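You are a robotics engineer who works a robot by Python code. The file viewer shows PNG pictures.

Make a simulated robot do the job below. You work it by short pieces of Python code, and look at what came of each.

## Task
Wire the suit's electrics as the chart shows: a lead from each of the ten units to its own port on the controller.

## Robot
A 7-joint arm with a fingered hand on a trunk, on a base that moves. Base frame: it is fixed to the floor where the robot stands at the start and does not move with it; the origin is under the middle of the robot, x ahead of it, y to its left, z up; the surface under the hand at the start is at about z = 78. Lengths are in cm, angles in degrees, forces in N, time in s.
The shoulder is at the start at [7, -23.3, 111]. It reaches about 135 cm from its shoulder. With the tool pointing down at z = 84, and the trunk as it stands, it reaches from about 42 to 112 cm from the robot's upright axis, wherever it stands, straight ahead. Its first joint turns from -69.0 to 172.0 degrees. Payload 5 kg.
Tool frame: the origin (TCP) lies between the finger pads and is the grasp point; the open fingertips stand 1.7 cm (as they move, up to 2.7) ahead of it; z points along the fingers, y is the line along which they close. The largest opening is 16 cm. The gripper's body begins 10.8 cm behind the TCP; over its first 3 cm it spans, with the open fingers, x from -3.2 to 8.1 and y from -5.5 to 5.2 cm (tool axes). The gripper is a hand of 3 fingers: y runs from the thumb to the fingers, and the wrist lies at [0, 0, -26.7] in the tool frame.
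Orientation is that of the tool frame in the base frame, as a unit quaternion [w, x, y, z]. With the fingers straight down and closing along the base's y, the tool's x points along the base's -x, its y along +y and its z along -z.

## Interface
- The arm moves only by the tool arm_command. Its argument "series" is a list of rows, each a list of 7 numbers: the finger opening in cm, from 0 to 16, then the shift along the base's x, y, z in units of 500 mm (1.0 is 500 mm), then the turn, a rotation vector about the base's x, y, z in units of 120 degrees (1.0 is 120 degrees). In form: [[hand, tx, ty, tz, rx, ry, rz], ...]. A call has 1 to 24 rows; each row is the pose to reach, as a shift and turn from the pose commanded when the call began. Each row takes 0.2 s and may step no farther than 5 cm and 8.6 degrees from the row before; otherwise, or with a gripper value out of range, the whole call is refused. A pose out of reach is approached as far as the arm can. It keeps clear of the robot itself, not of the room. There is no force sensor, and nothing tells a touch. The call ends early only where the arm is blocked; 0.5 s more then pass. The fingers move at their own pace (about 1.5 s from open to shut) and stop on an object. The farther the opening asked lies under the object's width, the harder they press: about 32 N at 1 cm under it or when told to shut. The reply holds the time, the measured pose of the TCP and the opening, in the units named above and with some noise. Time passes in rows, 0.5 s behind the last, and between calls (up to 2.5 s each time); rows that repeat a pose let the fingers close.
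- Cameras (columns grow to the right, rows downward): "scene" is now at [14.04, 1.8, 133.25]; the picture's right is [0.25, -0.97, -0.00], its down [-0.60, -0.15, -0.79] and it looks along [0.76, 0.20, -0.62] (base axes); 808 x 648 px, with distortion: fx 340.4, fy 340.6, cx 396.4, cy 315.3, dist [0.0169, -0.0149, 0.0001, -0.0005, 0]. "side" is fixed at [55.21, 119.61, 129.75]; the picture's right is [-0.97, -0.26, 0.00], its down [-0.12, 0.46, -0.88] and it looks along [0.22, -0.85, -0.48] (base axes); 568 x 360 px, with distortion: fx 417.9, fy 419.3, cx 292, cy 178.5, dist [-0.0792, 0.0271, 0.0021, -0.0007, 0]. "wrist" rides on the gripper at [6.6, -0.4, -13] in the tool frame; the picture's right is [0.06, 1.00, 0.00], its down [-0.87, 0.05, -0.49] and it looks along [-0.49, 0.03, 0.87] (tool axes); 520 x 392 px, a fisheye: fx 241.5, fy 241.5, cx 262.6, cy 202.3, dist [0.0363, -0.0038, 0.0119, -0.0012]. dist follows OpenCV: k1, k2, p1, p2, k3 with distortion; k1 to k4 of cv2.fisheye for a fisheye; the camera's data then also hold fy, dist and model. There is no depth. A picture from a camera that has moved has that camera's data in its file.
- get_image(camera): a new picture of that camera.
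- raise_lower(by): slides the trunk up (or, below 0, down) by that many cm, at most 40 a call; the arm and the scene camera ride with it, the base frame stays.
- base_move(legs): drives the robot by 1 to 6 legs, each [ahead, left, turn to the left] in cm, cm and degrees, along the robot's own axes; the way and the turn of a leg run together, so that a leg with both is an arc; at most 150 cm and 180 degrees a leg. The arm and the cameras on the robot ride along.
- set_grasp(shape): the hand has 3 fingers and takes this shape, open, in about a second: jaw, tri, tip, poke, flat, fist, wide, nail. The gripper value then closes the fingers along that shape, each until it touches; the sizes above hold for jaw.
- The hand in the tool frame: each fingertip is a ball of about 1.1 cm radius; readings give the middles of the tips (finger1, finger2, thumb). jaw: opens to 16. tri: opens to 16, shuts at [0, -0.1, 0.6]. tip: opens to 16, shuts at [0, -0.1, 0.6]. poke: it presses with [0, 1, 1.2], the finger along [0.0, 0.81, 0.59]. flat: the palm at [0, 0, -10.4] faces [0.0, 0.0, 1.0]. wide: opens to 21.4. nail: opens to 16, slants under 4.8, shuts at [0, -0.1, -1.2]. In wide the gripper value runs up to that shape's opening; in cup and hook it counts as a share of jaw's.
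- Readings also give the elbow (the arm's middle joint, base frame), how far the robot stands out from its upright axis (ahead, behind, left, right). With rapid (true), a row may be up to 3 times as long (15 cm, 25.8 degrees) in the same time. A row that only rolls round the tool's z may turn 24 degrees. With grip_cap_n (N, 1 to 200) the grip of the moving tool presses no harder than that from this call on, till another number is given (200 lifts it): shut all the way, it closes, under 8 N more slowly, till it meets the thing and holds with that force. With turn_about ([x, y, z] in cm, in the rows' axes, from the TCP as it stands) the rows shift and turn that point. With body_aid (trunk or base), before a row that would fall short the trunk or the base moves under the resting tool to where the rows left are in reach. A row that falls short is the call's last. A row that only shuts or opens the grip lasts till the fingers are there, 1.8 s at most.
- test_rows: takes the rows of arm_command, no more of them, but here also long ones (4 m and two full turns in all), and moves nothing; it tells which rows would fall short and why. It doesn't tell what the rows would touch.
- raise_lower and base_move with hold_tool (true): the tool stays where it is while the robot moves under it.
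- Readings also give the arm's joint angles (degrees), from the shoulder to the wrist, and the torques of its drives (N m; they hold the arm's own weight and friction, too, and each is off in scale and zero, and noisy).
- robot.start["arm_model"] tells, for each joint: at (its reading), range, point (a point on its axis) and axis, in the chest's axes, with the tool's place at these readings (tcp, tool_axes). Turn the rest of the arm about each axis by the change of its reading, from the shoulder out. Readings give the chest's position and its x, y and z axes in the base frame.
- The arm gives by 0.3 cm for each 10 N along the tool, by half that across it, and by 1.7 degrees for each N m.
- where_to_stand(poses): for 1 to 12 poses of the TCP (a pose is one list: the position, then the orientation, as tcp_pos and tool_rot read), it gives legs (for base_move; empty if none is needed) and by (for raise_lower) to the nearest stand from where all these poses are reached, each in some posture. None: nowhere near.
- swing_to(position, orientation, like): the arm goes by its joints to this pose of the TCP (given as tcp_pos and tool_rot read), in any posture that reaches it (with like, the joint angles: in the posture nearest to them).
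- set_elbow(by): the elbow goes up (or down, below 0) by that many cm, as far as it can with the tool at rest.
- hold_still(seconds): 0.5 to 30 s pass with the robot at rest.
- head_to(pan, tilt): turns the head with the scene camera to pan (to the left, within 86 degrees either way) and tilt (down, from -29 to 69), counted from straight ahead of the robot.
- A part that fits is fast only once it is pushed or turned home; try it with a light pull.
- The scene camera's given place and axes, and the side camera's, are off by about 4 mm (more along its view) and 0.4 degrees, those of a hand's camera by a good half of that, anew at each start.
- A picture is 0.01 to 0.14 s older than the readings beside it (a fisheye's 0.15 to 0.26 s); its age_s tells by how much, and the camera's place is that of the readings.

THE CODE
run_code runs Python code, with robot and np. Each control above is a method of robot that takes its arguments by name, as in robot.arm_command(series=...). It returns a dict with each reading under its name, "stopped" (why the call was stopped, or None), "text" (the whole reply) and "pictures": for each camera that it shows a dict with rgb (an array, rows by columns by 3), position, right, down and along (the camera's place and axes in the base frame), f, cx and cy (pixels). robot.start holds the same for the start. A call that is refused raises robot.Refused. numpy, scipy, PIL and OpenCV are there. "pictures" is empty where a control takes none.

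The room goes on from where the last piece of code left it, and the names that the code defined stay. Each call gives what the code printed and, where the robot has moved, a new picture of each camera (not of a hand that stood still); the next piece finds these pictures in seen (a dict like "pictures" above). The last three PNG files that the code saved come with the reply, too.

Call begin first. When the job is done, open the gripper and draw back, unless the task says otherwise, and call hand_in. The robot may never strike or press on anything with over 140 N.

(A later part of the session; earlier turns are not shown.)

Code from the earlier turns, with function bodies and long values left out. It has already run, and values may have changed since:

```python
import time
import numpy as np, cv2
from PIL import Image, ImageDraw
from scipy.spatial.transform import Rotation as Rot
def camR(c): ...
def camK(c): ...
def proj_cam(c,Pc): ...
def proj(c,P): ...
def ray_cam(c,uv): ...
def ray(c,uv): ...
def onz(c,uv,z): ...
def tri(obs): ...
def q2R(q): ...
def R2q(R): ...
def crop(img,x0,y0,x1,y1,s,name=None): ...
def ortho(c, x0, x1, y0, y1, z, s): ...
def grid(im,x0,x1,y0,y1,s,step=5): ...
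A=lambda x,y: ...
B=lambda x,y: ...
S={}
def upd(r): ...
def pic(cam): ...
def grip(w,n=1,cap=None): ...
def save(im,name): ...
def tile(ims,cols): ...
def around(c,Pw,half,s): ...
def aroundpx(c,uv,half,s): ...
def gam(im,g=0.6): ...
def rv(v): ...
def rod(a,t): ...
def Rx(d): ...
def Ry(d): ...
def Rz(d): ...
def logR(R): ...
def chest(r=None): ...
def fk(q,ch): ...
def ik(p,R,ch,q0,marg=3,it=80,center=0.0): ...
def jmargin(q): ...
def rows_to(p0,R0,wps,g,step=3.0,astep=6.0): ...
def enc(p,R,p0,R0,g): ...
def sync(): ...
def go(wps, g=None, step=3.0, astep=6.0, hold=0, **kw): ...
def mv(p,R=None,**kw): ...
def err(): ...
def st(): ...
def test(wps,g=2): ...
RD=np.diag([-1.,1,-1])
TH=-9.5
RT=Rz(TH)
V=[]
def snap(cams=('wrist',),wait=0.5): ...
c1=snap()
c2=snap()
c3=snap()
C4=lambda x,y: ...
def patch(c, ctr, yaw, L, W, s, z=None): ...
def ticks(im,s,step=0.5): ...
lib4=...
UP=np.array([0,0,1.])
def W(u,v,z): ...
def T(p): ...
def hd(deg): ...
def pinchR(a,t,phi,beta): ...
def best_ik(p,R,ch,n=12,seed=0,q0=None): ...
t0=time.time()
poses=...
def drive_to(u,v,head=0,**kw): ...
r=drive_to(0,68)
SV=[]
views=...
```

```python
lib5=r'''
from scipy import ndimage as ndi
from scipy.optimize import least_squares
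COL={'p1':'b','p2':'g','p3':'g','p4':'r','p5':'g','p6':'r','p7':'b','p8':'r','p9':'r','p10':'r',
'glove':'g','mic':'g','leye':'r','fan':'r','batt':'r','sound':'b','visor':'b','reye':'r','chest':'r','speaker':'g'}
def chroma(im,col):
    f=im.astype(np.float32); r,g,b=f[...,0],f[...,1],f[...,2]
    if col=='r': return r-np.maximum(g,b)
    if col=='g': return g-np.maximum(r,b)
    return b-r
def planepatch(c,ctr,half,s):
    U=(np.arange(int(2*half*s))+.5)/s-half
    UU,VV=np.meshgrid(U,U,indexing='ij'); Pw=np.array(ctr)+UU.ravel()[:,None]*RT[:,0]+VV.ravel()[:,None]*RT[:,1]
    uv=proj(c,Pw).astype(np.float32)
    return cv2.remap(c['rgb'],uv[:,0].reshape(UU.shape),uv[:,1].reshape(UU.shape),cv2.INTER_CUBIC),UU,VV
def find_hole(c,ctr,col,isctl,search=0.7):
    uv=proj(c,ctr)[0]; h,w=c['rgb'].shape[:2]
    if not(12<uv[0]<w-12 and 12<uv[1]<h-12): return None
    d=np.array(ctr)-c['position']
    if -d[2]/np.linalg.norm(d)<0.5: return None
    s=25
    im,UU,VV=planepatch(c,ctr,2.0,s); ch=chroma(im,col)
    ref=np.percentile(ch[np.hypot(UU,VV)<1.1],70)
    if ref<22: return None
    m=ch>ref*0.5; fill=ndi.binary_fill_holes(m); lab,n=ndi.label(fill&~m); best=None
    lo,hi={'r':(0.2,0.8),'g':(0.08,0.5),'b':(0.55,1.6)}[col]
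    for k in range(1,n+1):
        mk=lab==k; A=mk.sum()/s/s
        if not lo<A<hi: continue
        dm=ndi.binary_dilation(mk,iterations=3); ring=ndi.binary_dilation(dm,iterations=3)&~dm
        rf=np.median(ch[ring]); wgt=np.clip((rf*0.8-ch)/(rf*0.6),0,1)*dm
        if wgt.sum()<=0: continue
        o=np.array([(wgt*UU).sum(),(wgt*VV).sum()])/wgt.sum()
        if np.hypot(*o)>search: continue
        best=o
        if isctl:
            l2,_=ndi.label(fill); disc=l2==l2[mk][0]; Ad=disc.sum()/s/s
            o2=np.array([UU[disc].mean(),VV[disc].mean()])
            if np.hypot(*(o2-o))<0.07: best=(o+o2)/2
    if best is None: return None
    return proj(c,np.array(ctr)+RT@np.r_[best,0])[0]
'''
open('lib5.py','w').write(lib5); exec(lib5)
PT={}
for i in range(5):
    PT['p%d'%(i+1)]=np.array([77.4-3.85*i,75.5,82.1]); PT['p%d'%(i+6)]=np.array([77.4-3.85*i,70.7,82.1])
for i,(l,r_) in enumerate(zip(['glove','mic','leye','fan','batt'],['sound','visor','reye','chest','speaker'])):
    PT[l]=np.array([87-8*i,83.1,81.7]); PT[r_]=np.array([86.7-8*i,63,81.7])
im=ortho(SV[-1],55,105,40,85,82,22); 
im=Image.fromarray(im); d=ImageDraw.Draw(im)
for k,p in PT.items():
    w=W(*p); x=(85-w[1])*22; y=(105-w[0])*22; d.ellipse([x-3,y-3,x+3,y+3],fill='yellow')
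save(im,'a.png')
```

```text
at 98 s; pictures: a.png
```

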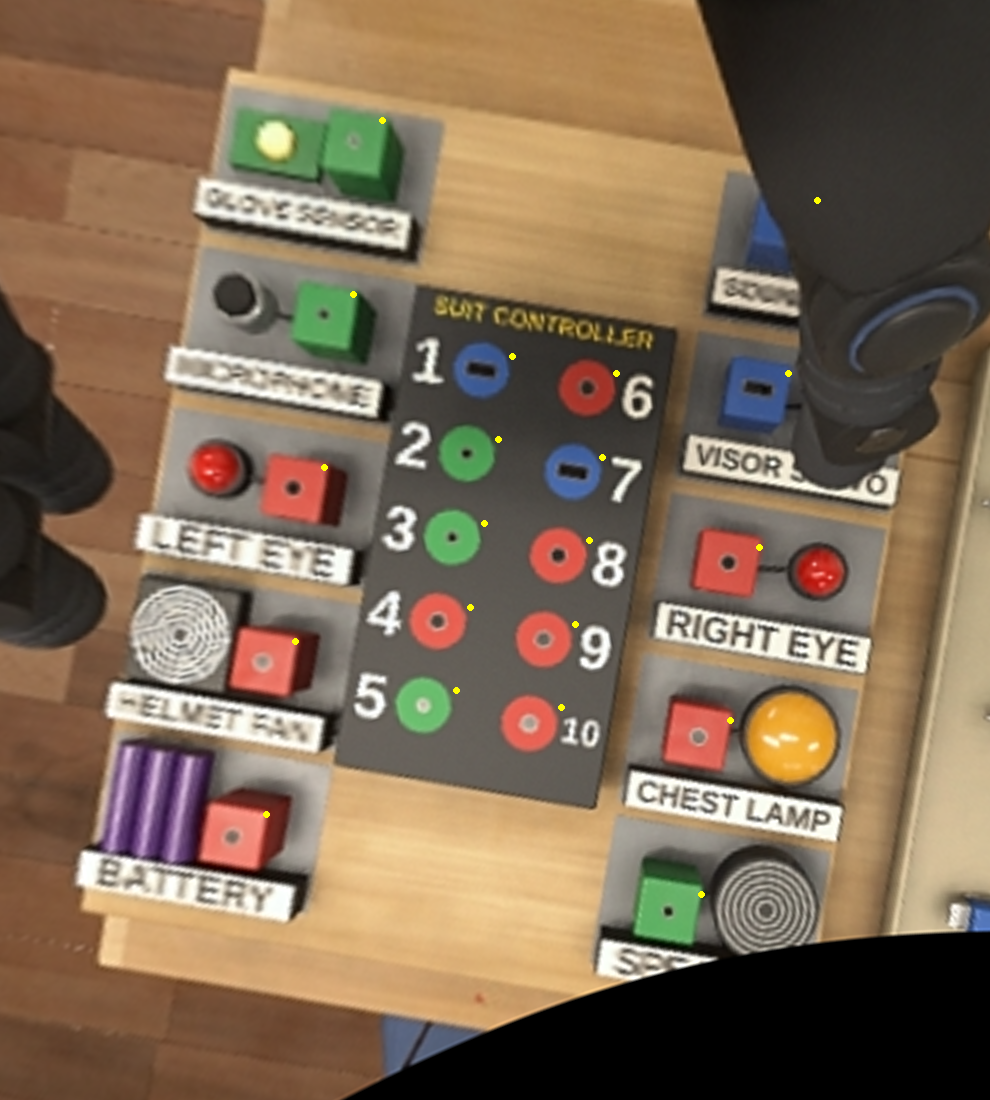

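```python
names=list(PT)
for k in names: PT[k]=PT[k]+[-0.9,1.3,0]
def corr(c,he):
    R=camR(c); c2=dict(c); R2=R@rv(np.radians(he[3:6])); c2['position']=c['position']+R@he[:3]
    c2['right'],c2['down'],c2['along']=R2.T; return c2
he=np.zeros(6)
for rnd in range(3):
    obs=[]
    for i,c in enumerate(SV):
        cc=corr(c,he)
        for j,k in enumerate(names):
            uv=find_hole(cc,W(*PT[k]),COL[k],k[0]=='p')
            if uv is not None: obs.append((i,j,uv))
    oi=np.array([o[0] for o in obs]); oj=np.array([o[1] for o in obs]); ouv=np.array([o[2] for o in obs])
    X0=np.array([PT[k] for k in names])
    def res(x,sp=0.03,sr=0.05):
        he=x[:6]; X=x[6:66].reshape(20,3)@RT.T; D=x[66:].reshape(-1,6); out=[]
        for i,c in enumerate(SV):
            m=oi==i; out.append(((proj(corr(c,he+D[i]),X[oj[m]])-ouv[m])/0.15).ravel())
        out.append((D/[sp,sp,sp,sr,sr,sr]).ravel()); out.append((x[6:66]-X0.ravel())/3)
        return np.concatenate(out)
    sol=least_squares(res,np.r_[he,X0.ravel(),np.zeros(6*len(SV))],loss='soft_l1')
    he=sol.x[:6]; X=sol.x[6:66].reshape(20,3)
    for j,k in enumerate(names): PT[k]=X[j]
    print(len(obs),'rms px',np.sqrt(np.mean((sol.fun[:2*len(obs)]*0.15)**2)),'he',he)
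for j,k in enumerate(names): print(k,PT[k],(oj==j).sum())
print(sol.x[66:].reshape(-1,6))
# nominal camera pose in the tool frame
print(np.mean([c['tR'].T@(c['position']-c['tp']) for c in SV],0),np.std([c['tR'].T@(c['position']-c['tp']) for c in SV],0))
print(np.array([np.degrees(logR(c['tR'].T@camR(c))) for c in SV]).std(0))
```

```text
221 rms px 0.06001475428409574 he [-0.22 -0.09  0.03 -0.33 -0.08  0.07]
224 rms px 0.05775053531918273 he [-0.22 -0.09  0.03 -0.32 -0.08  0.07]
224 rms px 0.05752197524000443 he [-0.22 -0.09  0.03 -0.32 -0.08  0.07]
p1 [76.69 76.41 82.51] 15
p6 [76.66 71.62 82.5 ] 15
p2 [72.91 76.44 82.49] 15
p7 [72.87 71.65 82.49] 16
p3 [69.11 76.47 82.49] 12
p8 [69.08 71.68 82.49] 13
p4 [65.32 76.5  82.48] 11
p9 [65.29 71.71 82.49] 11
p5 [61.53 76.53 82.48] 10
p10 [61.5  71.74 82.48] 10
glove [86.13 83.93 82.13] 7
sound [85.97 63.98 82.12] 9
mic [78.15 83.99 82.11] 13
visor [78.   64.04 82.12] 14
leye [70.16 84.06 82.09] 12
reye [70.03 64.09 82.11] 11
fan [62.18 84.11 82.09] 8
chest [62.05 64.16 82.09] 11
batt [54.2  84.16 82.07] 5
speaker [54.08 64.22 82.09] 6
[[ 0.04 -0.02  0.11  0.04  0.03 -0.02]
 [ 0.02 -0.01  0.01  0.01  0.02  0.05]
 [ 0.07  0.03 -0.02 -0.02  0.    0.01]
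 [-0.02 -0.02  0.03  0.01 -0.01 -0.01]
 [ 0.03  0.02  0.02 -0.02  0.01  0.02]
 [ 0.05 -0.02 -0.01  0.02 -0.01  0.02]
 [-0.01  0.1  -0.1   0.01 -0.04 -0.07]
 [-0.03  0.05 -0.01 -0.04  0.   -0.03]
 [ 0.04 -0.08 -0.01  0.03  0.04  0.  ]
 [-0.01 -0.11  0.    0.03 -0.03  0.04]
 [ 0.   -0.11 -0.03  0.08 -0.    0.07]
 [-0.01  0.02 -0.01 -0.01 -0.05 -0.01]
 [-0.04 -0.02  0.03 -0.01 -0.    0.02]
 [-0.04  0.03  0.05 -0.06  0.03 -0.05]
 [ 0.    0.   -0.09 -0.01  0.02 -0.04]
 [-0.05  0.09  0.01 -0.04 -0.04 -0.  ]]
[  6.62  -0.46 -13.04] [0.09 0.1  0.08]
[0.05 0.09 0.08]
at 98 s; pictures: none, as the robot has not moved
```

```python
HE=he.copy()
lib6=r'''
from scipy.spatial import ConvexHull
DIM={'r':dict(L=2.6,w=1.3,h=1.3,rad=0.22,tip=0.95,tw=0.55,th=0.55),'g':dict(L=2.6,w=1.3,h=1.3,rad=0.22,tip=1.4,tw=0.35,th=0.35),'b':dict(L=2.6,w=1.6,h=1.1,rad=0.2,tip=0.9,tw=1.2,th=0.45)}
# plug frame: x = toward the tip, y = left, z = top; origin = middle of the body
def sph(n=160):
    i=np.arange(n)+.5; ph=np.arccos(1-2*i/n); th=np.pi*(1+5**.5)*i
    return np.stack([np.cos(th)*np.sin(ph),np.sin(th)*np.sin(ph),np.cos(ph)],1)
SP=sph()
def body_contour(c,p,R,D,spacing=1.0):
    # returns 3D points (plug frame) on the silhouette and their 2D outward normals
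    half=np.array([D['L'],D['w'],D['h']])/2-D['rad']
    cs=np.array([[i,j,k] for i in(-1,1) for j in(-1,1) for k in(-1,1)])*half
    eye=R.T@(c['position']-p); pts=[]
    for q in cs:
        v=q-eye; v/=np.linalg.norm(v); e1=np.cross(v,[0.3,0.5,0.81]); e1/=np.linalg.norm(e1); e2=np.cross(v,e1)
        an=np.linspace(0,2*np.pi,32,endpoint=False); pts.append(q+D['rad']*(np.cos(an)[:,None]*e1+np.sin(an)[:,None]*e2))
    pts=np.concatenate(pts); uv=proj(c,p+pts@R.T); hv=ConvexHull(uv).vertices; hv=np.r_[hv,hv[0]]
    seg=np.linalg.norm(np.diff(uv[hv],axis=0),axis=1); cum=np.r_[0,np.cumsum(seg)]
    ss=np.arange(0,cum[-1],spacing); k=np.clip(np.searchsorted(cum,ss,side='right')-1,0,len(seg)-1); f=(ss-cum[k])/np.maximum(seg[k],1e-9)
    P3=pts[hv[k]]*(1-f[:,None])+pts[hv[k+1]]*f[:,None]; d=uv[hv[k+1]]-uv[hv[k]]; d/=np.linalg.norm(d,axis=1)[:,None]
    return P3,np.stack([d[:,1],-d[:,0]],1)
def seg_ray_dist(o,Pw,a,b,n=12):
    # smallest distance from the sight lines o->Pw to segment a-b, and whether it is in front
    best=np.full(len(Pw),1e9); d=Pw-o; L=np.linalg.norm(d,axis=1); d=d/L[:,None]
    for f in np.linspace(0,1,n):
        q=a+(b-a)*f-o; t=np.clip(d@q,0,L); best=np.minimum(best,np.linalg.norm(q-d*t[:,None],axis=1))
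    return best
def nchroma(im,col):
    f=im.astype(np.float32); r,g,b=f[...,0],f[...,1],f[...,2]
    if col=='r': return (r-1.22*g)
    if col=='g': return (g-r)
    return (b-0.8*r)
def samp(img,uv): return ndi.map_coordinates(img,[uv[...,1],uv[...,0]],order=1,mode='nearest')
def edge_meas(c,p,R,D,col,rng=3.0,caps=()):
    P3,nr=body_contour(c,p,R,D); Pw=p+P3@R.T; uv=proj(c,Pw)
    if 'ch'+col not in c:
        f=c['rgb'].astype(np.float32); c['ch'+col]=nchroma(f,col)/np.sqrt(cv2.GaussianBlur(f.max(2),(0,0),0.5)+20)*12
    ch=c['ch'+col]; ok=np.ones(len(uv),bool); h,w=ch.shape
    ok&=(uv[:,0]>5)&(uv[:,0]<w-5)&(uv[:,1]>5)&(uv[:,1]<h-5)
    L=D['L']/2; px=np.linalg.norm(p-c['position'])/c['f']
    own=[(p+R@[-L-0.2,0,0],p+R@[-L-2.0,0,0],0.33),(p+R@[L+.2,0,0],p+R@[L+D['tip'],0,0],D['tw']/2)]
    for a,b,r in own: ok&=seg_ray_dist(c['position'],Pw+(Pw-c['position'])*0.05,a,b)>r+1.0*px
    for a,b,r in caps: ok&=seg_ray_dist(c['position'],Pw,a,b)>r+1.5*px
    ts=np.arange(-rng-1.5,rng+1.51,0.25); pr=samp(ch,uv[:,None,:]+ts[None,:,None]*nr[:,None,:])
    gr=-ndi.gaussian_filter1d(pr,2.5,axis=1,order=1,mode='nearest')*4; inner=np.abs(ts)<=rng
    g2=np.where(inner,gr,-1e9); k=g2.argmax(1); i=np.arange(len(k)); gm=gr[i,k]
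    y0,y1,y2=gr[i,k-1],gm,gr[i,k+1]; off=ts[k]+0.25*np.clip(0.5*(y0-y2)/np.minimum(y0-2*y1+y2,-1e-6),-1,1)
    ok&=(gm>5)&(y1>=y0)&(y1>=y2)
    return P3[ok],nr[ok],(uv+off[:,None]*nr)[ok],gm[ok]
def fit_plug(cams,p,R,col,free='xyzrpw',prior=None,D=None,rngs=(4,3,2,1.5,1.5),caps=None,dims=False,bias=True,extra=None):
    D=dict(D or DIM[col]); p=np.array(p,float); p0,R0=p.copy(),R.copy()
    sig=np.array(prior if prior is not None else [5,5,5,90,90,90.],float).copy()
    for i,k in enumerate('xyzrpw'):
        if k not in free: sig[i]=1e-4
    for rng in rngs:
        M=[edge_meas(c,p,R,D,col,rng,caps[i] if caps else ()) for i,c in enumerate(cams)]
        def res(x):
            pp=p+R@x[:3]; RR=R@rv(np.radians(x[3:6])); out=[]
            for c,(P3,nr,uv,gm) in zip(cams,M):
                if len(P3)==0: continue
                Q=P3+np.sign(P3)*(np.abs(P3)>np.array([D['L'],D['w'],D['h']])/2-D['rad']-0.01)*x[7:10]/2
                out.append((((proj(c,pp+Q@RR.T)-uv)*nr).sum(1)+x[6])/0.3)
            out.append(np.r_[R0.T@(pp-p0),np.degrees(logR(R0.T@RR))]/sig*2)
            out.append([(x[6]-BIAS.get(col,0))/(0.1 if bias else 1e-3)]); out.append(x[7:10]/(1 if dims else 1e-5))
            if extra: out.append(extra(pp,RR))
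            return np.concatenate(out)
        s=least_squares(res,np.zeros(10),loss='soft_l1',x_scale=[.1,.1,.1,3,3,3,.3,.1,.1,.1]); x=s.x
        p=p+R@x[:3]; R=R@rv(np.radians(x[3:6]))
        if dims: D['L']+=x[7]; D['w']+=x[8]; D['h']+=x[9]
    n=sum(len(m[0]) for m in M); J=s.jac
    try: sd=np.sqrt(np.diag(np.linalg.inv(J.T@J)))[:6]*2
    except Exception: sd=np.full(6,9.)
    return dict(p=p,R=R,D=D,n=[len(m[0]) for m in M],rms=float(np.sqrt(np.mean((s.fun[:n]*0.3)**2))) if n else 9,sd=sd,M=M,bias=x[6],col=col)
BIAS={}
def show_plug(c,p,R,col,half=35,s=6,M=None,D=None,g=0.8,marks=()):
    D=D or DIM[col]; u0=proj(c,p)[0]; im=Image.fromarray(gam(aroundpx(c,u0,half,s),g)); d=ImageDraw.Draw(im)
    f=lambda uv:[tuple(x) for x in (np.atleast_2d(uv)-u0+half)*s-0.5]
    P3,nr=body_contour(c,p,R,D); pts=f(proj(c,p+P3@R.T)); d.line(pts+pts[:1],fill=(255,255,0),width=1)
    L=D['L']/2; d.line(f(proj(c,[p+R@[L,0,0],p+R@[L+D['tip'],0,0]])),fill=(0,255,255)); d.line(f(proj(c,[p+R@[-L,0,0],p+R@[-L-.8,0,0]])),fill=(0,255,255))
    if col=='b':
        q=[p+R@[L+D['tip'],i*D['tw']/2,j*D['th']/2] for i,j in[(1,1),(1,-1),(-1,-1),(-1,1),(1,1)]]; d.line(f(proj(c,q)),fill=(0,255,255))
    if M is not None:
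        for x,y in f(M[2]) if len(M[2]) else []: d.ellipse([x-1,y-1,x+1,y+1],fill=(255,255,255))
    for m in marks:
        x,y=f(proj(c,m))[0]; d.line([x-5,y,x+5,y],fill=(255,0,255)); d.line([x,y-5,x,y+5],fill=(255,0,255))
    return im
'''
open('lib6.py','w').write(lib6); exec(lib6)
cs=[corr(c,HE) for c in (c1,c2,c3)]
ims=[]
for col,uv,ci in [('g',C4(468,314),0),('b',C4(815,198),0),('r',C4(305,403),1)]:
    p=onz(cs[ci],uv,79.25)[0]
    F=fit_plug(cs,p,Rz(81),col,free='xyzw',dims=True,bias=False)
    print(col,F['p'],np.degrees(logR(F['R'])),{k:round(v,2) for k,v in F['D'].items()},F['n'],F['rms'])
    ims+=[show_plug(c,F['p'],F['R'],col,M=m,D=F['D'],half=42) for c,m in zip(cs,F['M'])]
save(tile(ims,3),'a.png')
```

```text
g [55.65 25.25 79.23] [ 0.    0.   81.53] {'L': np.float64(2.51), 'w': np.float64(1.07), 'h': np.float64(1.44), 'rad': 0.22, 'tip': 1.4, 'tw': 0.35, 'th': 0.35} [86, 84, 86] 0.6717565050896673
b [54.12 31.4  79.09] [-0.   -0.   78.74] {'L': np.float64(2.43), 'w': np.float64(1.56), 'h': np.float64(0.85), 'rad': 0.2, 'tip': 0.9, 'tw': 1.2, 'th': 0.45} [82, 29, 75] 0.27433580814055436
r [61.77 18.11 79.07] [-0.    0.   81.43] {'L': np.float64(2.45), 'w': np.float64(1.21), 'h': np.float64(1.2), 'rad': 0.22, 'tip': 0.95, 'tw': 0.55, 'th': 0.55} [69, 80, 64] 0.49303950515559425
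at 98 s; pictures: a.png
```

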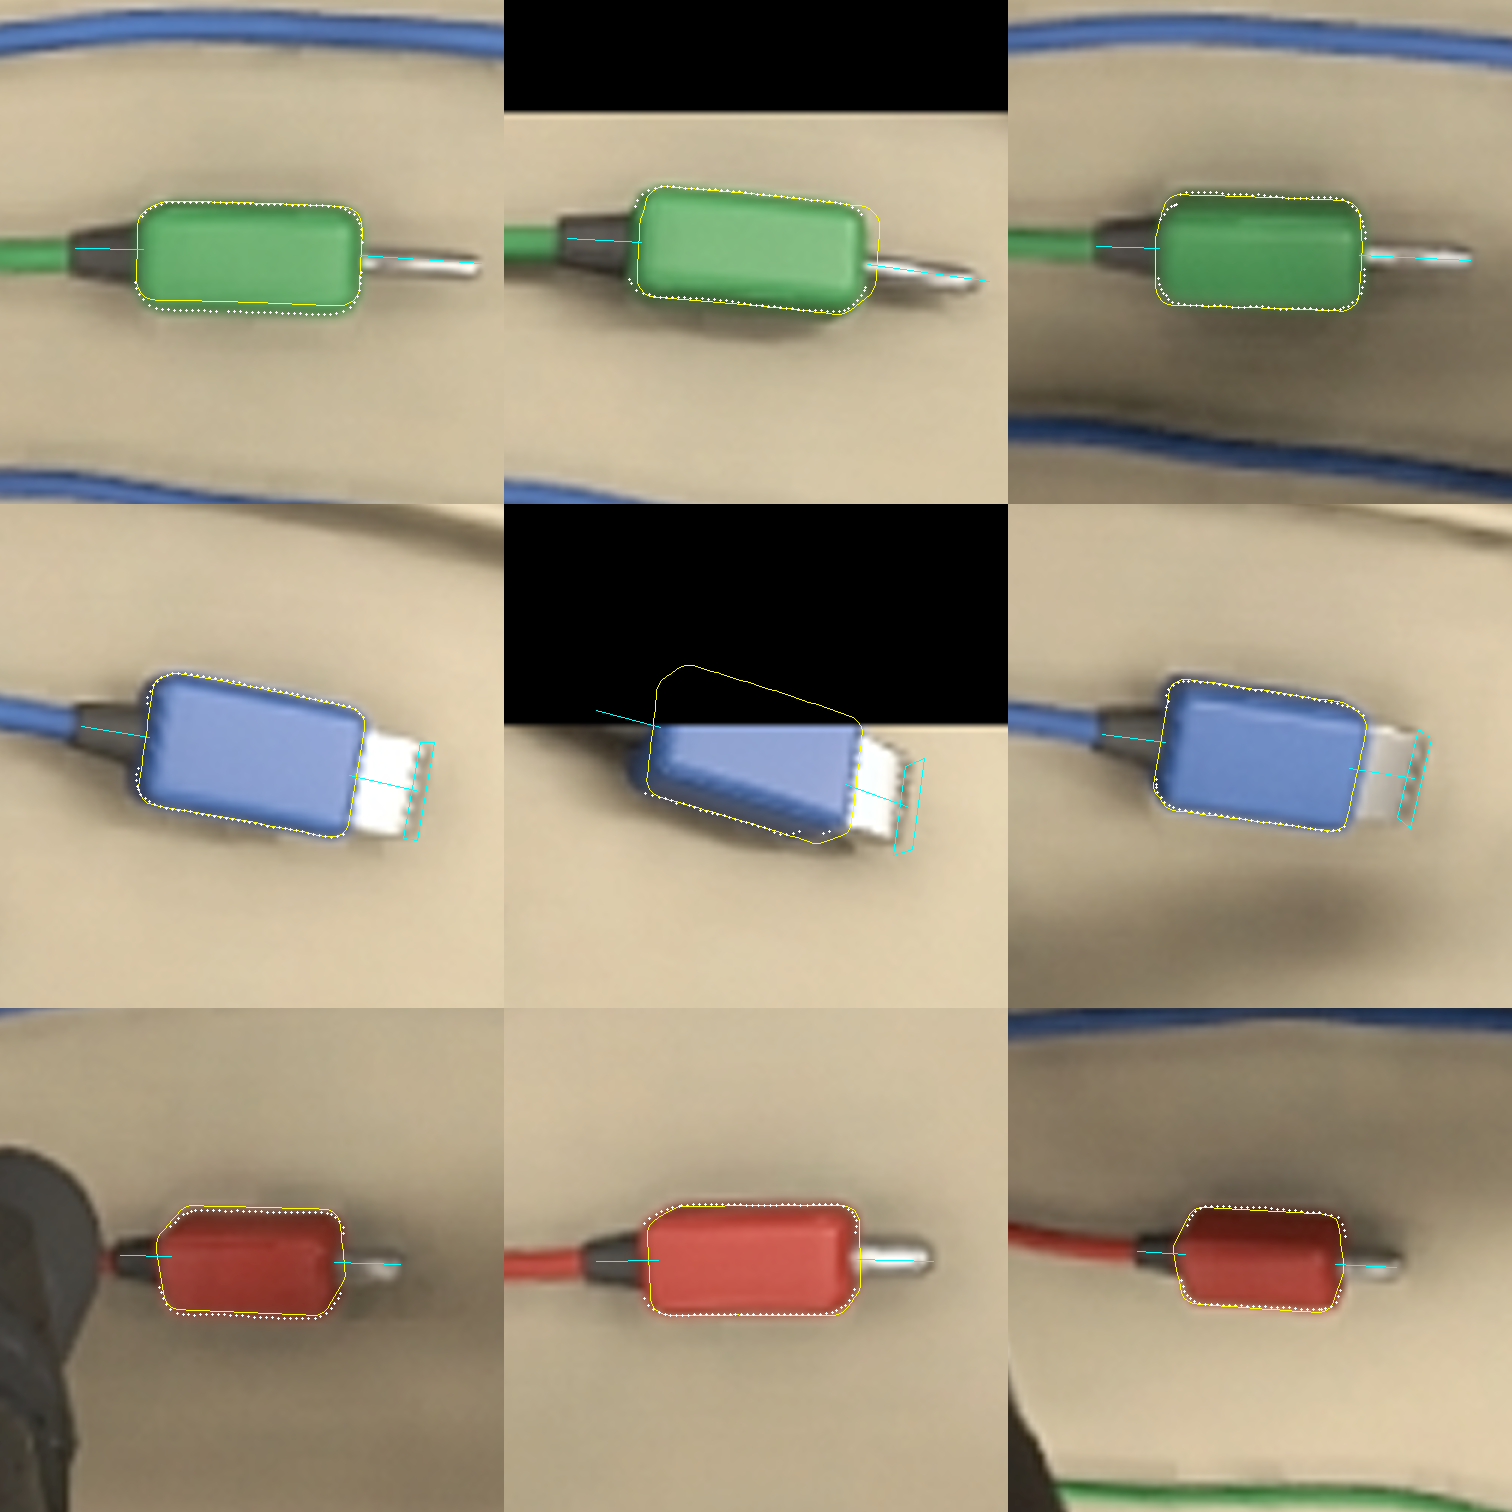

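```python
DIM['r'].update(L=2.5,w=1.2,h=1.2,rad=0.28,tip=0.95); DIM['g'].update(L=2.5,w=1.2,h=1.2,rad=0.28,tip=1.4); DIM['b'].update(L=2.5,w=1.6,h=0.9,rad=0.24,tip=0.8)
pl=W(*(T(np.array([61.77,18.11,79.1]))+[-0.5,1.0,0])); print(T(pl))
Rp=pinchR(hd(91),UP,55,26)
wps=[(W(58,40,96),RT@RD),(W(58,30,96),RT@Rz(-89)@RD),(pl+[0,0,8],Rp)]
print(test(wps,5))
go(wps,g=5); st()
c,cs_,cd=snap(('wrist','scene','side'))
print(T(S['r']['elbow']))
```

```text
[57.43 29.06 79.1 ]
every row is in reach
fingertips at the last pose, as now bent (base frame): [[69.4, 21.7, 91.0], [70.4, 20.0, 88.8], [53.0, 18.7, 83.4]]
t 106.2 p [61.52 19.37 86.97] err [ 0.08  0.19 -0.13] [-0.13  0.04 -0.17] q [ 126.3   85.9 -128.3  114.7  -53.6   47.4  106.6] g 4.88
[ 13.64 -11.   112.63]
at 107 s; pictures: scene, wrist, side
```

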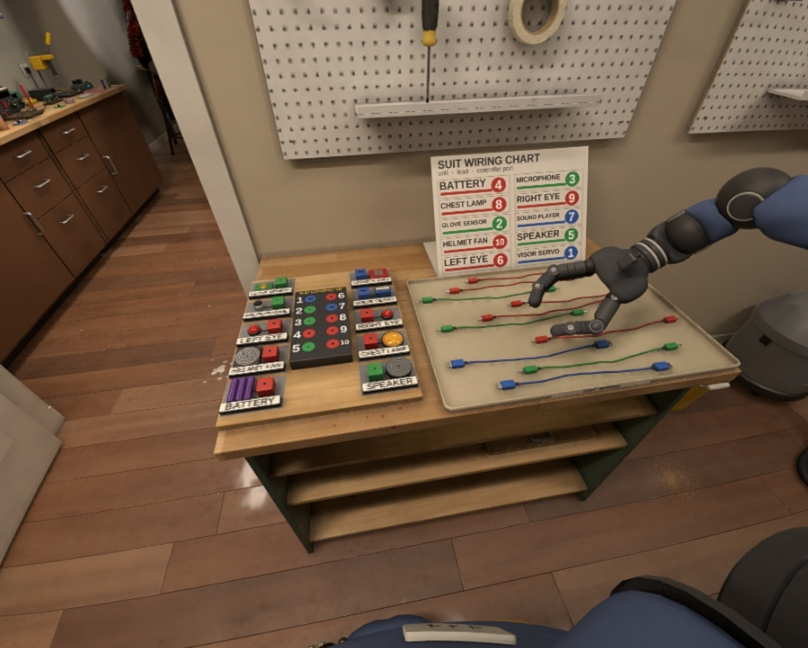

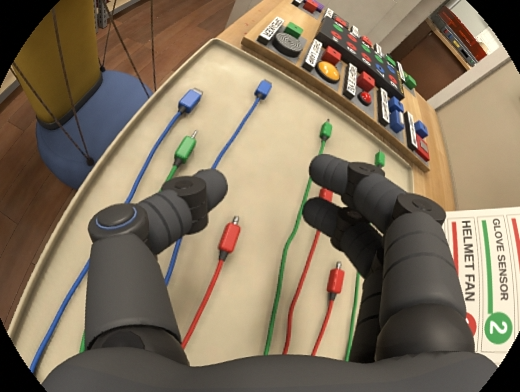

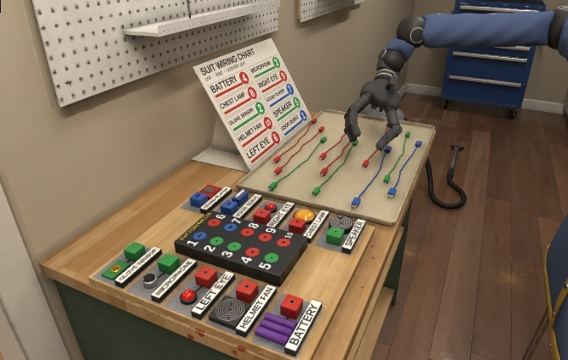

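```python
# calibrated wrist camera in the tool frame
RCT=Rot.from_matrix([c['tR'].T@camR(corr(c,HE)) for c in SV]).mean().as_matrix()
PCT=np.mean([c['tR'].T@(corr(c,HE)['position']-c['tp']) for c in SV],0)
print(PCT,RCT)
def intool(c):
    c2=dict(c); c2['position']=PCT.copy(); c2['right'],c2['down'],c2['along']=RCT.T; return c2
ims=[];HC=[]
for w in [2.5,1.0]:
    r=grip(w,2); c=snap(); HC.append(c); print(r['fingertips']); ct=intool(c)
    im=crop(gam(c['rgb'],0.55),80,140,480,370,3.5); d=ImageDraw.Draw(im)
    for tp in c['tips']:
        v=tp-PCT; v/=np.linalg.norm(v); e1=np.cross(v,[1,0,0]); e1/=np.linalg.norm(e1); e2=np.cross(v,e1); an=np.linspace(0,6.3,40)
        uv=proj(ct,tp+1.1*(np.cos(an)[:,None]*e1+np.sin(an)[:,None]*e2)); d.line([tuple(x) for x in (uv+.5-[80,140])*3.5-.5],fill='yellow')
    ims.append(im)
save(tile(ims,1),'a.png')
cw=corr(c,HE)
print(proj(cw,pl))
```

```text
[  6.66  -0.68 -12.97] [[ 0.06 -0.87 -0.5 ]
 [ 1.    0.05  0.03]
 [ 0.   -0.5   0.87]]
[[1.48, 1.86, 0.48], [-1.46, 1.96, 0.46], [-0.03, -1.9, 0.28]]
[[1.45, 1.47, 0.64], [-1.58, 1.44, 0.6], [-0.05, -1.71, 0.48]]
[[228.66 225.63]]
at 111 s; pictures: scene, wrist, side, a.png
```

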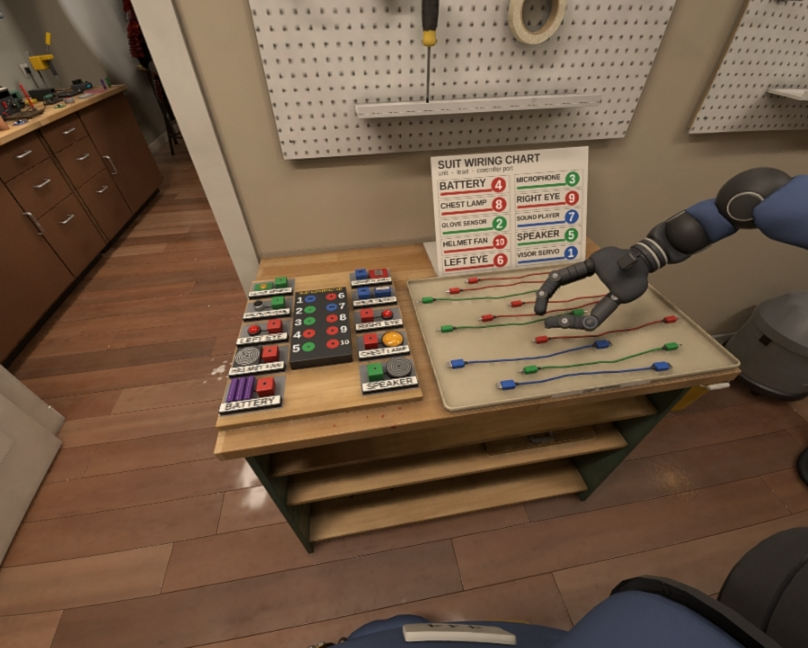

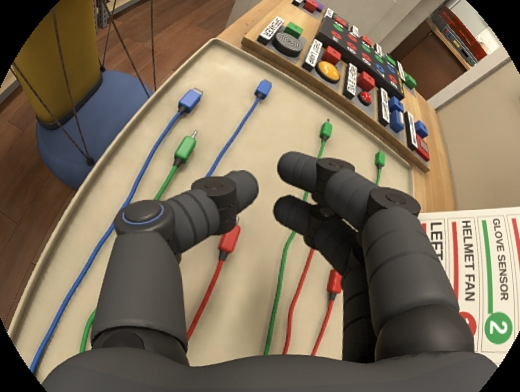

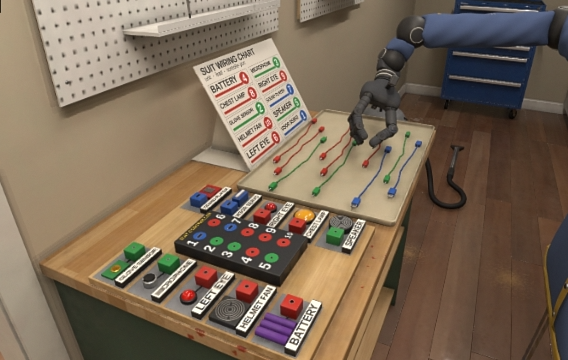

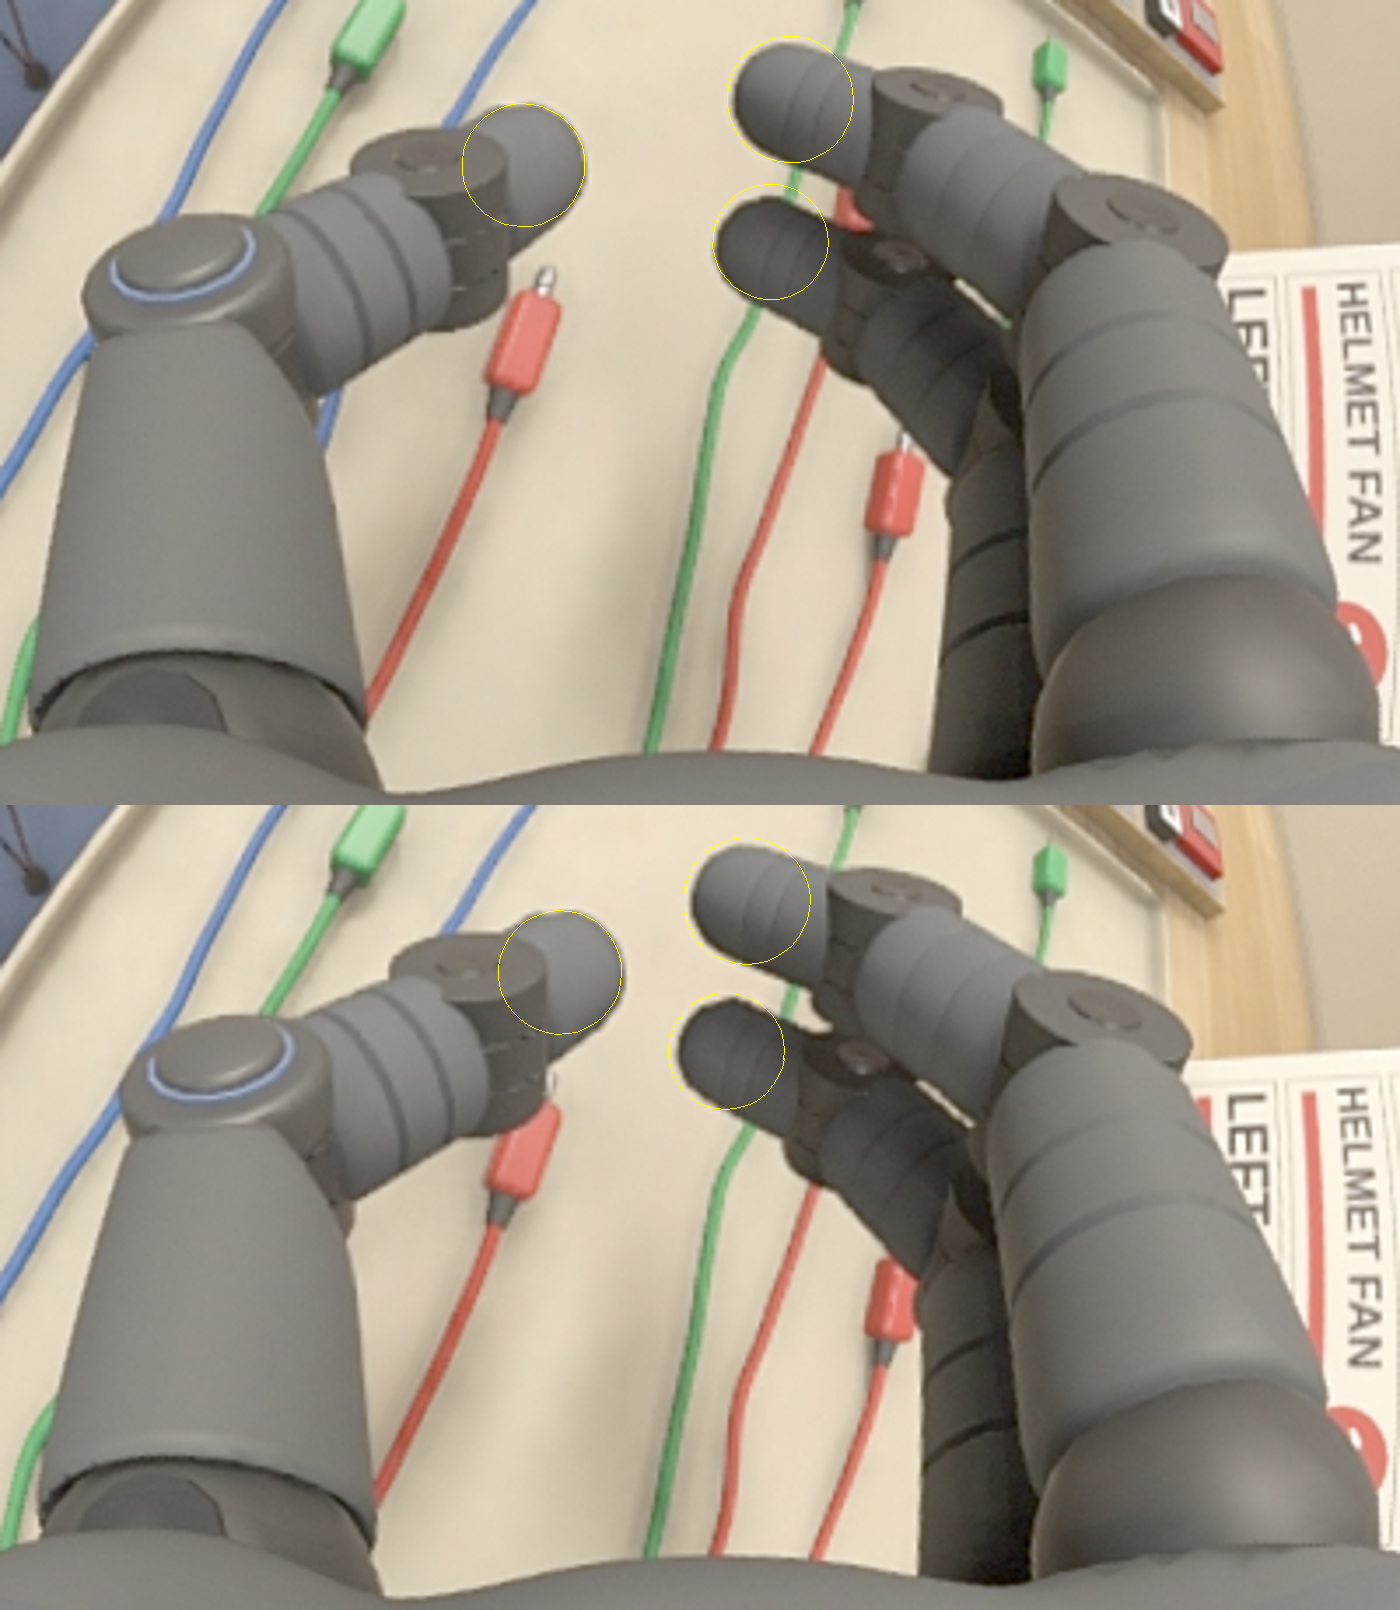

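```python
ct=intool(HC[0])
def onx(uv,x):
    v=ray(ct,(np.array(uv)+.5)/3.5-.5+[80,140])[0]; return PCT+v*(x-PCT[0])/v[0]
for nm,uv,x in [('T dist 1.0',(467,163),1.15),('T mid',(220,250),1.5),('F dist',(895,85),2.55),('F mid',(1105,203),2.7),('T dist 2.5',(430,160),1.15),('T mid',(183,255),1.5),('F dist',(940,90),2.55),('F mid',(1143,212),2.7),('T base',(150,720),1.4)]:
    print(nm,onx(uv,x))
print(HC[0]['tips'],HC[1]['tips'])
cw=corr(V[-5],HE); print(V[-5]['cam'])
p0=onz(cw,(230.5,237.5),79.1)[0]
F=fit_plug([cw,corr(HC[0],HE)],p0,RT@Rz(91),'r',free='xyzw'); print(T(F['p']),np.degrees(logR(RT.T@F['R'])),F['n'],F['rms'],F['sd'],F['bias'])
F=fit_plug([cw],p0,RT@Rz(91),'r',free='xyw'); print(T(F['p']),np.degrees(logR(RT.T@F['R'])),F['n'],F['rms'],F['sd'],F['bias'])
save(show_plug(cw,F['p'],F['R'],'r',M=F['M'][0]),'a.png')
```

```text
T dist 1.0 [ 1.15 -2.91 -1.93]
T mid [ 1.5  -5.32 -5.18]
F dist [ 2.55  3.41 -1.29]
F mid [ 2.7   5.   -5.08]
T dist 2.5 [ 1.15 -3.48 -1.88]
T mid [ 1.5  -5.74 -5.34]
F dist [ 2.55  4.13 -1.33]
F mid [ 2.7   5.46 -5.24]
T base [  1.4   -3.62 -10.78]
[[ 1.46  2.23  0.58]
 [-1.47  2.28  0.66]
 [-0.05 -2.37  0.49]] [[ 1.45  1.47  0.64]
 [-1.58  1.44  0.6 ]
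 [-0.05 -1.71  0.48]]
wrist
[57.96 28.24 78.56] [ 0.    0.   91.97] [63, 63] 0.11490951946113986 [0.14 0.09 0.46 0.   0.   0.54] 0.33201435850947647
[57.86 28.07 79.1 ] [ 0.    0.   91.85] [65] 0.13653694468212232 [0.02 0.01 0.   0.   0.   0.71] 0.08322116972153026
at 111 s; pictures: a.png
```

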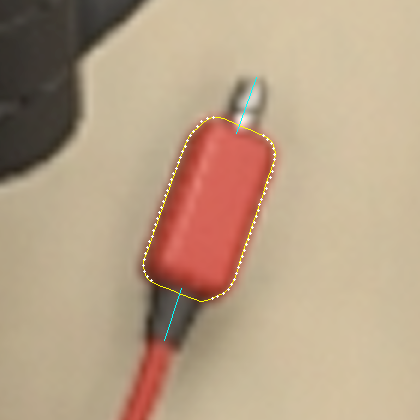

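```python
lib7=r'''
def hand_caps(tips=None,g=None):
    # capsules (a,b,r) in the tool frame
    if tips is None: tips=[[1.5,1.0+g/2,.6],[-1.5,1.0+g/2,.6],[0,-1.15-g/2,.5]]
    out=[]
    for i,tp in enumerate(tips):
        y,z=tp[1],tp[2]
        if i<2:
            x=(1.5,-1.5)[i]; P=[(x,y,z),(x,y+1.92,z-1.9),(x,5.0+.58*(y-1.47),-5.1),(x,3.7,-11)]; rs=(1.0,1.15,1.3)
        else:
            P=[(0,y,z),(0,y-1.15,z-2.4),(0,-5.3+.62*(y+1.7),-5.2),(0,-3.7,-11)]; rs=(1.15,1.25,1.4)
        P=np.array(P,float); out+=[(P[k],P[k+1],rs[k]) for k in range(3)]
    return out
BODY=[(np.array([0,-2.2,-13.6]),np.array([0,2.2,-13.6]),3.4),(np.array([0,0,-15.]),np.array([0,0,-21.]),3.0),(np.array([0,0,-24.]),np.array([0,0,-28.]),4.3),(np.array([6.6,-.5,-13.]),np.array([7.5,-.5,-15.5]),1.7)]
def caps_w(p,R,caps): return [(p+R@a,p+R@b,r) for a,b,r in caps]
def meas(n=3):
    ps=[];Rs=[];tp=[]
    for i in range(n):
        r=upd(robot.hold_still(seconds=0.5)); ps.append(S['p']); Rs.append(S['R']); tp.append(r['fingertips'])
    S['mp']=np.mean(ps,0); S['mR']=Rot.from_matrix(Rs).mean().as_matrix(); S['tips']=np.mean(tp,0); S['sd']=np.std(ps,0)
    return S['mp'],S['mR']
def servo(p,R,it=3,tol=0.06,n=3,gain=0.9,verbose=True,**kw):
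    p=np.array(p,float)
    off=S.get('off',np.zeros(3)); 
    mv(p+off,R,**kw)
    for k in range(it+1):
        mp,mR=meas(n); e=p-mp; er=logR(R@mR.T)
        if verbose: print('  servo',e,np.degrees(er))
        if (np.abs(e).max()<tol and np.degrees(np.abs(er).max())<0.5) or k==it: break
        mv(S['cp']+gain*e,rv(gain*er*(np.degrees(np.abs(er).max())>0.3))@S['cR'])
    S['off']=S['cp']-p
    return e
def wcam(c,p=None,R=None):
    p=S['mp'] if p is None else p; R=S['mR'] if R is None else R
    c2=dict(c); c2['position']=p+R@PCT; c2['right'],c2['down'],c2['along']=(R@RCT).T; return c2
def look(n=3):
    meas(n); c=snap(wait=0); c['tp'],c['tR'],c['tips']=S['mp'],S['mR'],S['tips']; return wcam(c)
'''
open('lib7.py','w').write(lib7); exec(lib7)
ZT=78.5
yaw=91.85; a=hd(yaw); PHI=63; Rp=pinchR(a,UP,PHI,28); PC=np.array([-0.8,-0.1,0.52])
pin=F['p']-0.68*a; pin[2]=ZT+1.1
ptcp=pin-Rp@PC
grip(1.8,2)
S['off']=np.zeros(3)
servo(ptcp+[0,0,2.0],Rp); print(S['sd'],S['off'])
cw=look(); 
cp_=caps_w(S['mp'],S['mR'],hand_caps(S['tips']))
F2=fit_plug([cw],F['p'],F['R'],'r',free='xyw',caps=[cp_]); print(T(F2['p']),np.degrees(logR(RT.T@F2['R'])),F2['n'],F2['rms'],F2['sd'],F2['bias'])
save(show_plug(cw,F2['p'],F2['R'],'r',M=F2['M'][0],half=60),'a.png')
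print([ (round(min(a_[2],b_[2])-r_-ZT,2)) for a_,b_,r_ in cp_])
```

```text
servo [-0.15 -0.35  0.18] [-0.22 -0.07  0.02]
  servo [0.02 0.14 0.12] [-0.22 -0.07  0.02]
  servo [ 0.16  0.05 -0.12] [-0.16  0.01  0.07]
  servo [-0.12 -0.08 -0.1 ] [-0.27 -0.1   0.07]
[0. 0. 0.] [ 0.02 -0.15  0.16]
[57.84 28.03 79.1 ] [ 0.   0.  91.3] [53] 0.14784134131839724 [0.02 0.01 0.   0.   0.   0.81] 0.3571500335566508
[np.float64(4.83), np.float64(6.34), np.float64(8.48), np.float64(2.47), np.float64(3.98), np.float64(6.11), np.float64(1.84), np.float64(2.34), np.float64(2.74)]
at 121 s; pictures: scene, wrist, side, a.png
```

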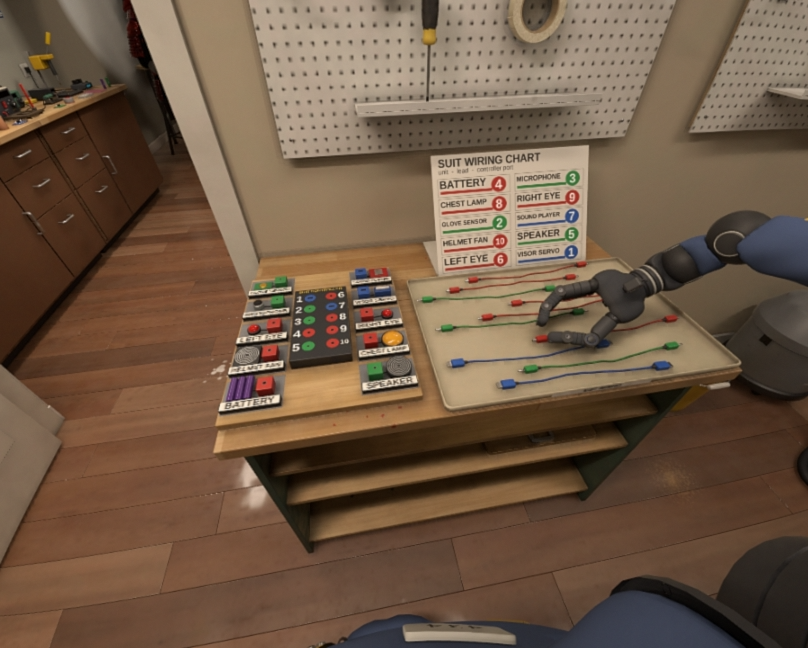

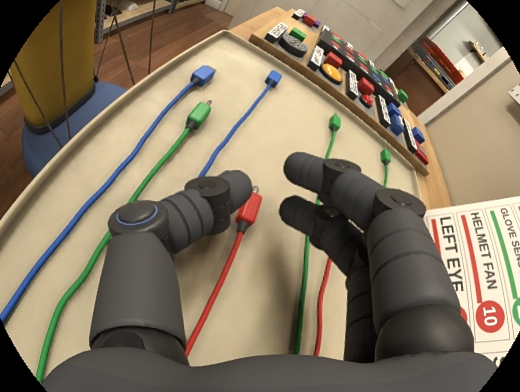

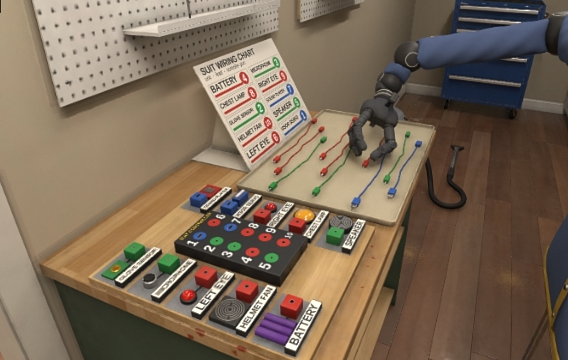

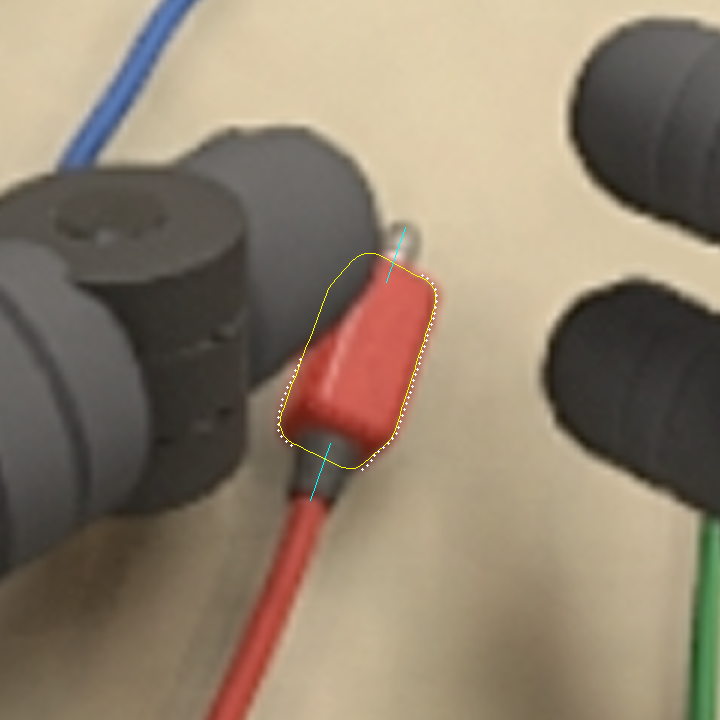

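```python
def look(wait=0.5):
    c=snap(wait=wait); cc=corr(c,HE)
    # average the two noisy pose reports
    R2=camR(cc)@RCT.T; R=Rot.from_matrix([S['R'],R2,R2]).mean().as_matrix(); p=(S['p']+cc['position']-R@PCT)/2
    S['mp'],S['mR'],S['tips']=p,R,c['tips']; c['tp'],c['tR']=p,R
    return wcam(c)
def fit_on_table(cw,F,free='xyw'):
    cp_=caps_w(cw['tp'],cw['tR'],hand_caps(cw['tips']))
    return fit_plug([cw],F['p'],F['R'],F['col'],free=free,caps=[cp_])
base=S['cp'].copy(); LOG=[]
for dz in [1.0,1.4,1.6,1.8,2.0,2.2]:
    mv(base-[0,0,dz]); cw=look(); LOG.append(cw)
    Fi=fit_on_table(cw,F2)
    print(dz,'cmd-meas',S['cp']-S['mp'],'rot',err()[1],'thumb z',(S['mp']+S['mR']@S['tips'][2])[2].round(2),'tips',S['tips'][2],'plug',T(Fi['p']),Fi['n'],'tau',S['r']['joint torques'][:5])
save(tile([aroundpx(c,(262,200),70,3.5) for c in LOG],3),'a.png')
```

```text
1.0 cmd-meas [-0.15 -0.2   0.  ] rot [ 0.27  0.1  -0.07] thumb z 80.53 tips [-0.01 -2.08  0.57] plug [57.83 28.09 79.1 ] [51] tau [21.01, -22.6, 22.7, 0.96, 1.62]
1.4 cmd-meas [-0.08 -0.16 -0.  ] rot [0.14 0.13 0.01] thumb z 80.13 tips [-0.01 -2.08  0.57] plug [57.81 27.99 79.1 ] [56] tau [21.15, -22.08, 21.86, 1.96, 1.87]
1.6 cmd-meas [-0.15 -0.22 -0.  ] rot [ 0.22  0.07 -0.02] thumb z 79.93 tips [-0.01 -2.08  0.57] plug [57.86 28.01 79.1 ] [59] tau [20.66, -22.09, 22.2, 1.61, 1.63]
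1.8 cmd-meas [-0.06 -0.14 -0.02] rot [ 0.22  0.07 -0.02] thumb z 79.76 tips [-0.01 -2.08  0.57] plug [57.81 28.04 79.1 ] [61] tau [19.83, -22.05, 22.47, 1.12, 1.74]
2.0 cmd-meas [-0.13 -0.18 -0.1 ] rot [ 0.33  0.18 -0.02] thumb z 79.75 tips [ 0.07 -2.14  0.39] plug [57.87 28.02 79.1 ] [65] tau [19.7, -20.88, 21.6, 0.5, 1.62]
2.2 cmd-meas [-0.02 -0.14 -0.17] rot [0.38 0.26 0.03] thumb z 79.62 tips [ 0.02 -2.    0.45] plug [57.76 27.92 79.1 ] [59] tau [15.9, -20.67, 19.01, -0.07, 1.19]
at 128 s; pictures: scene, wrist, side, a.png
```

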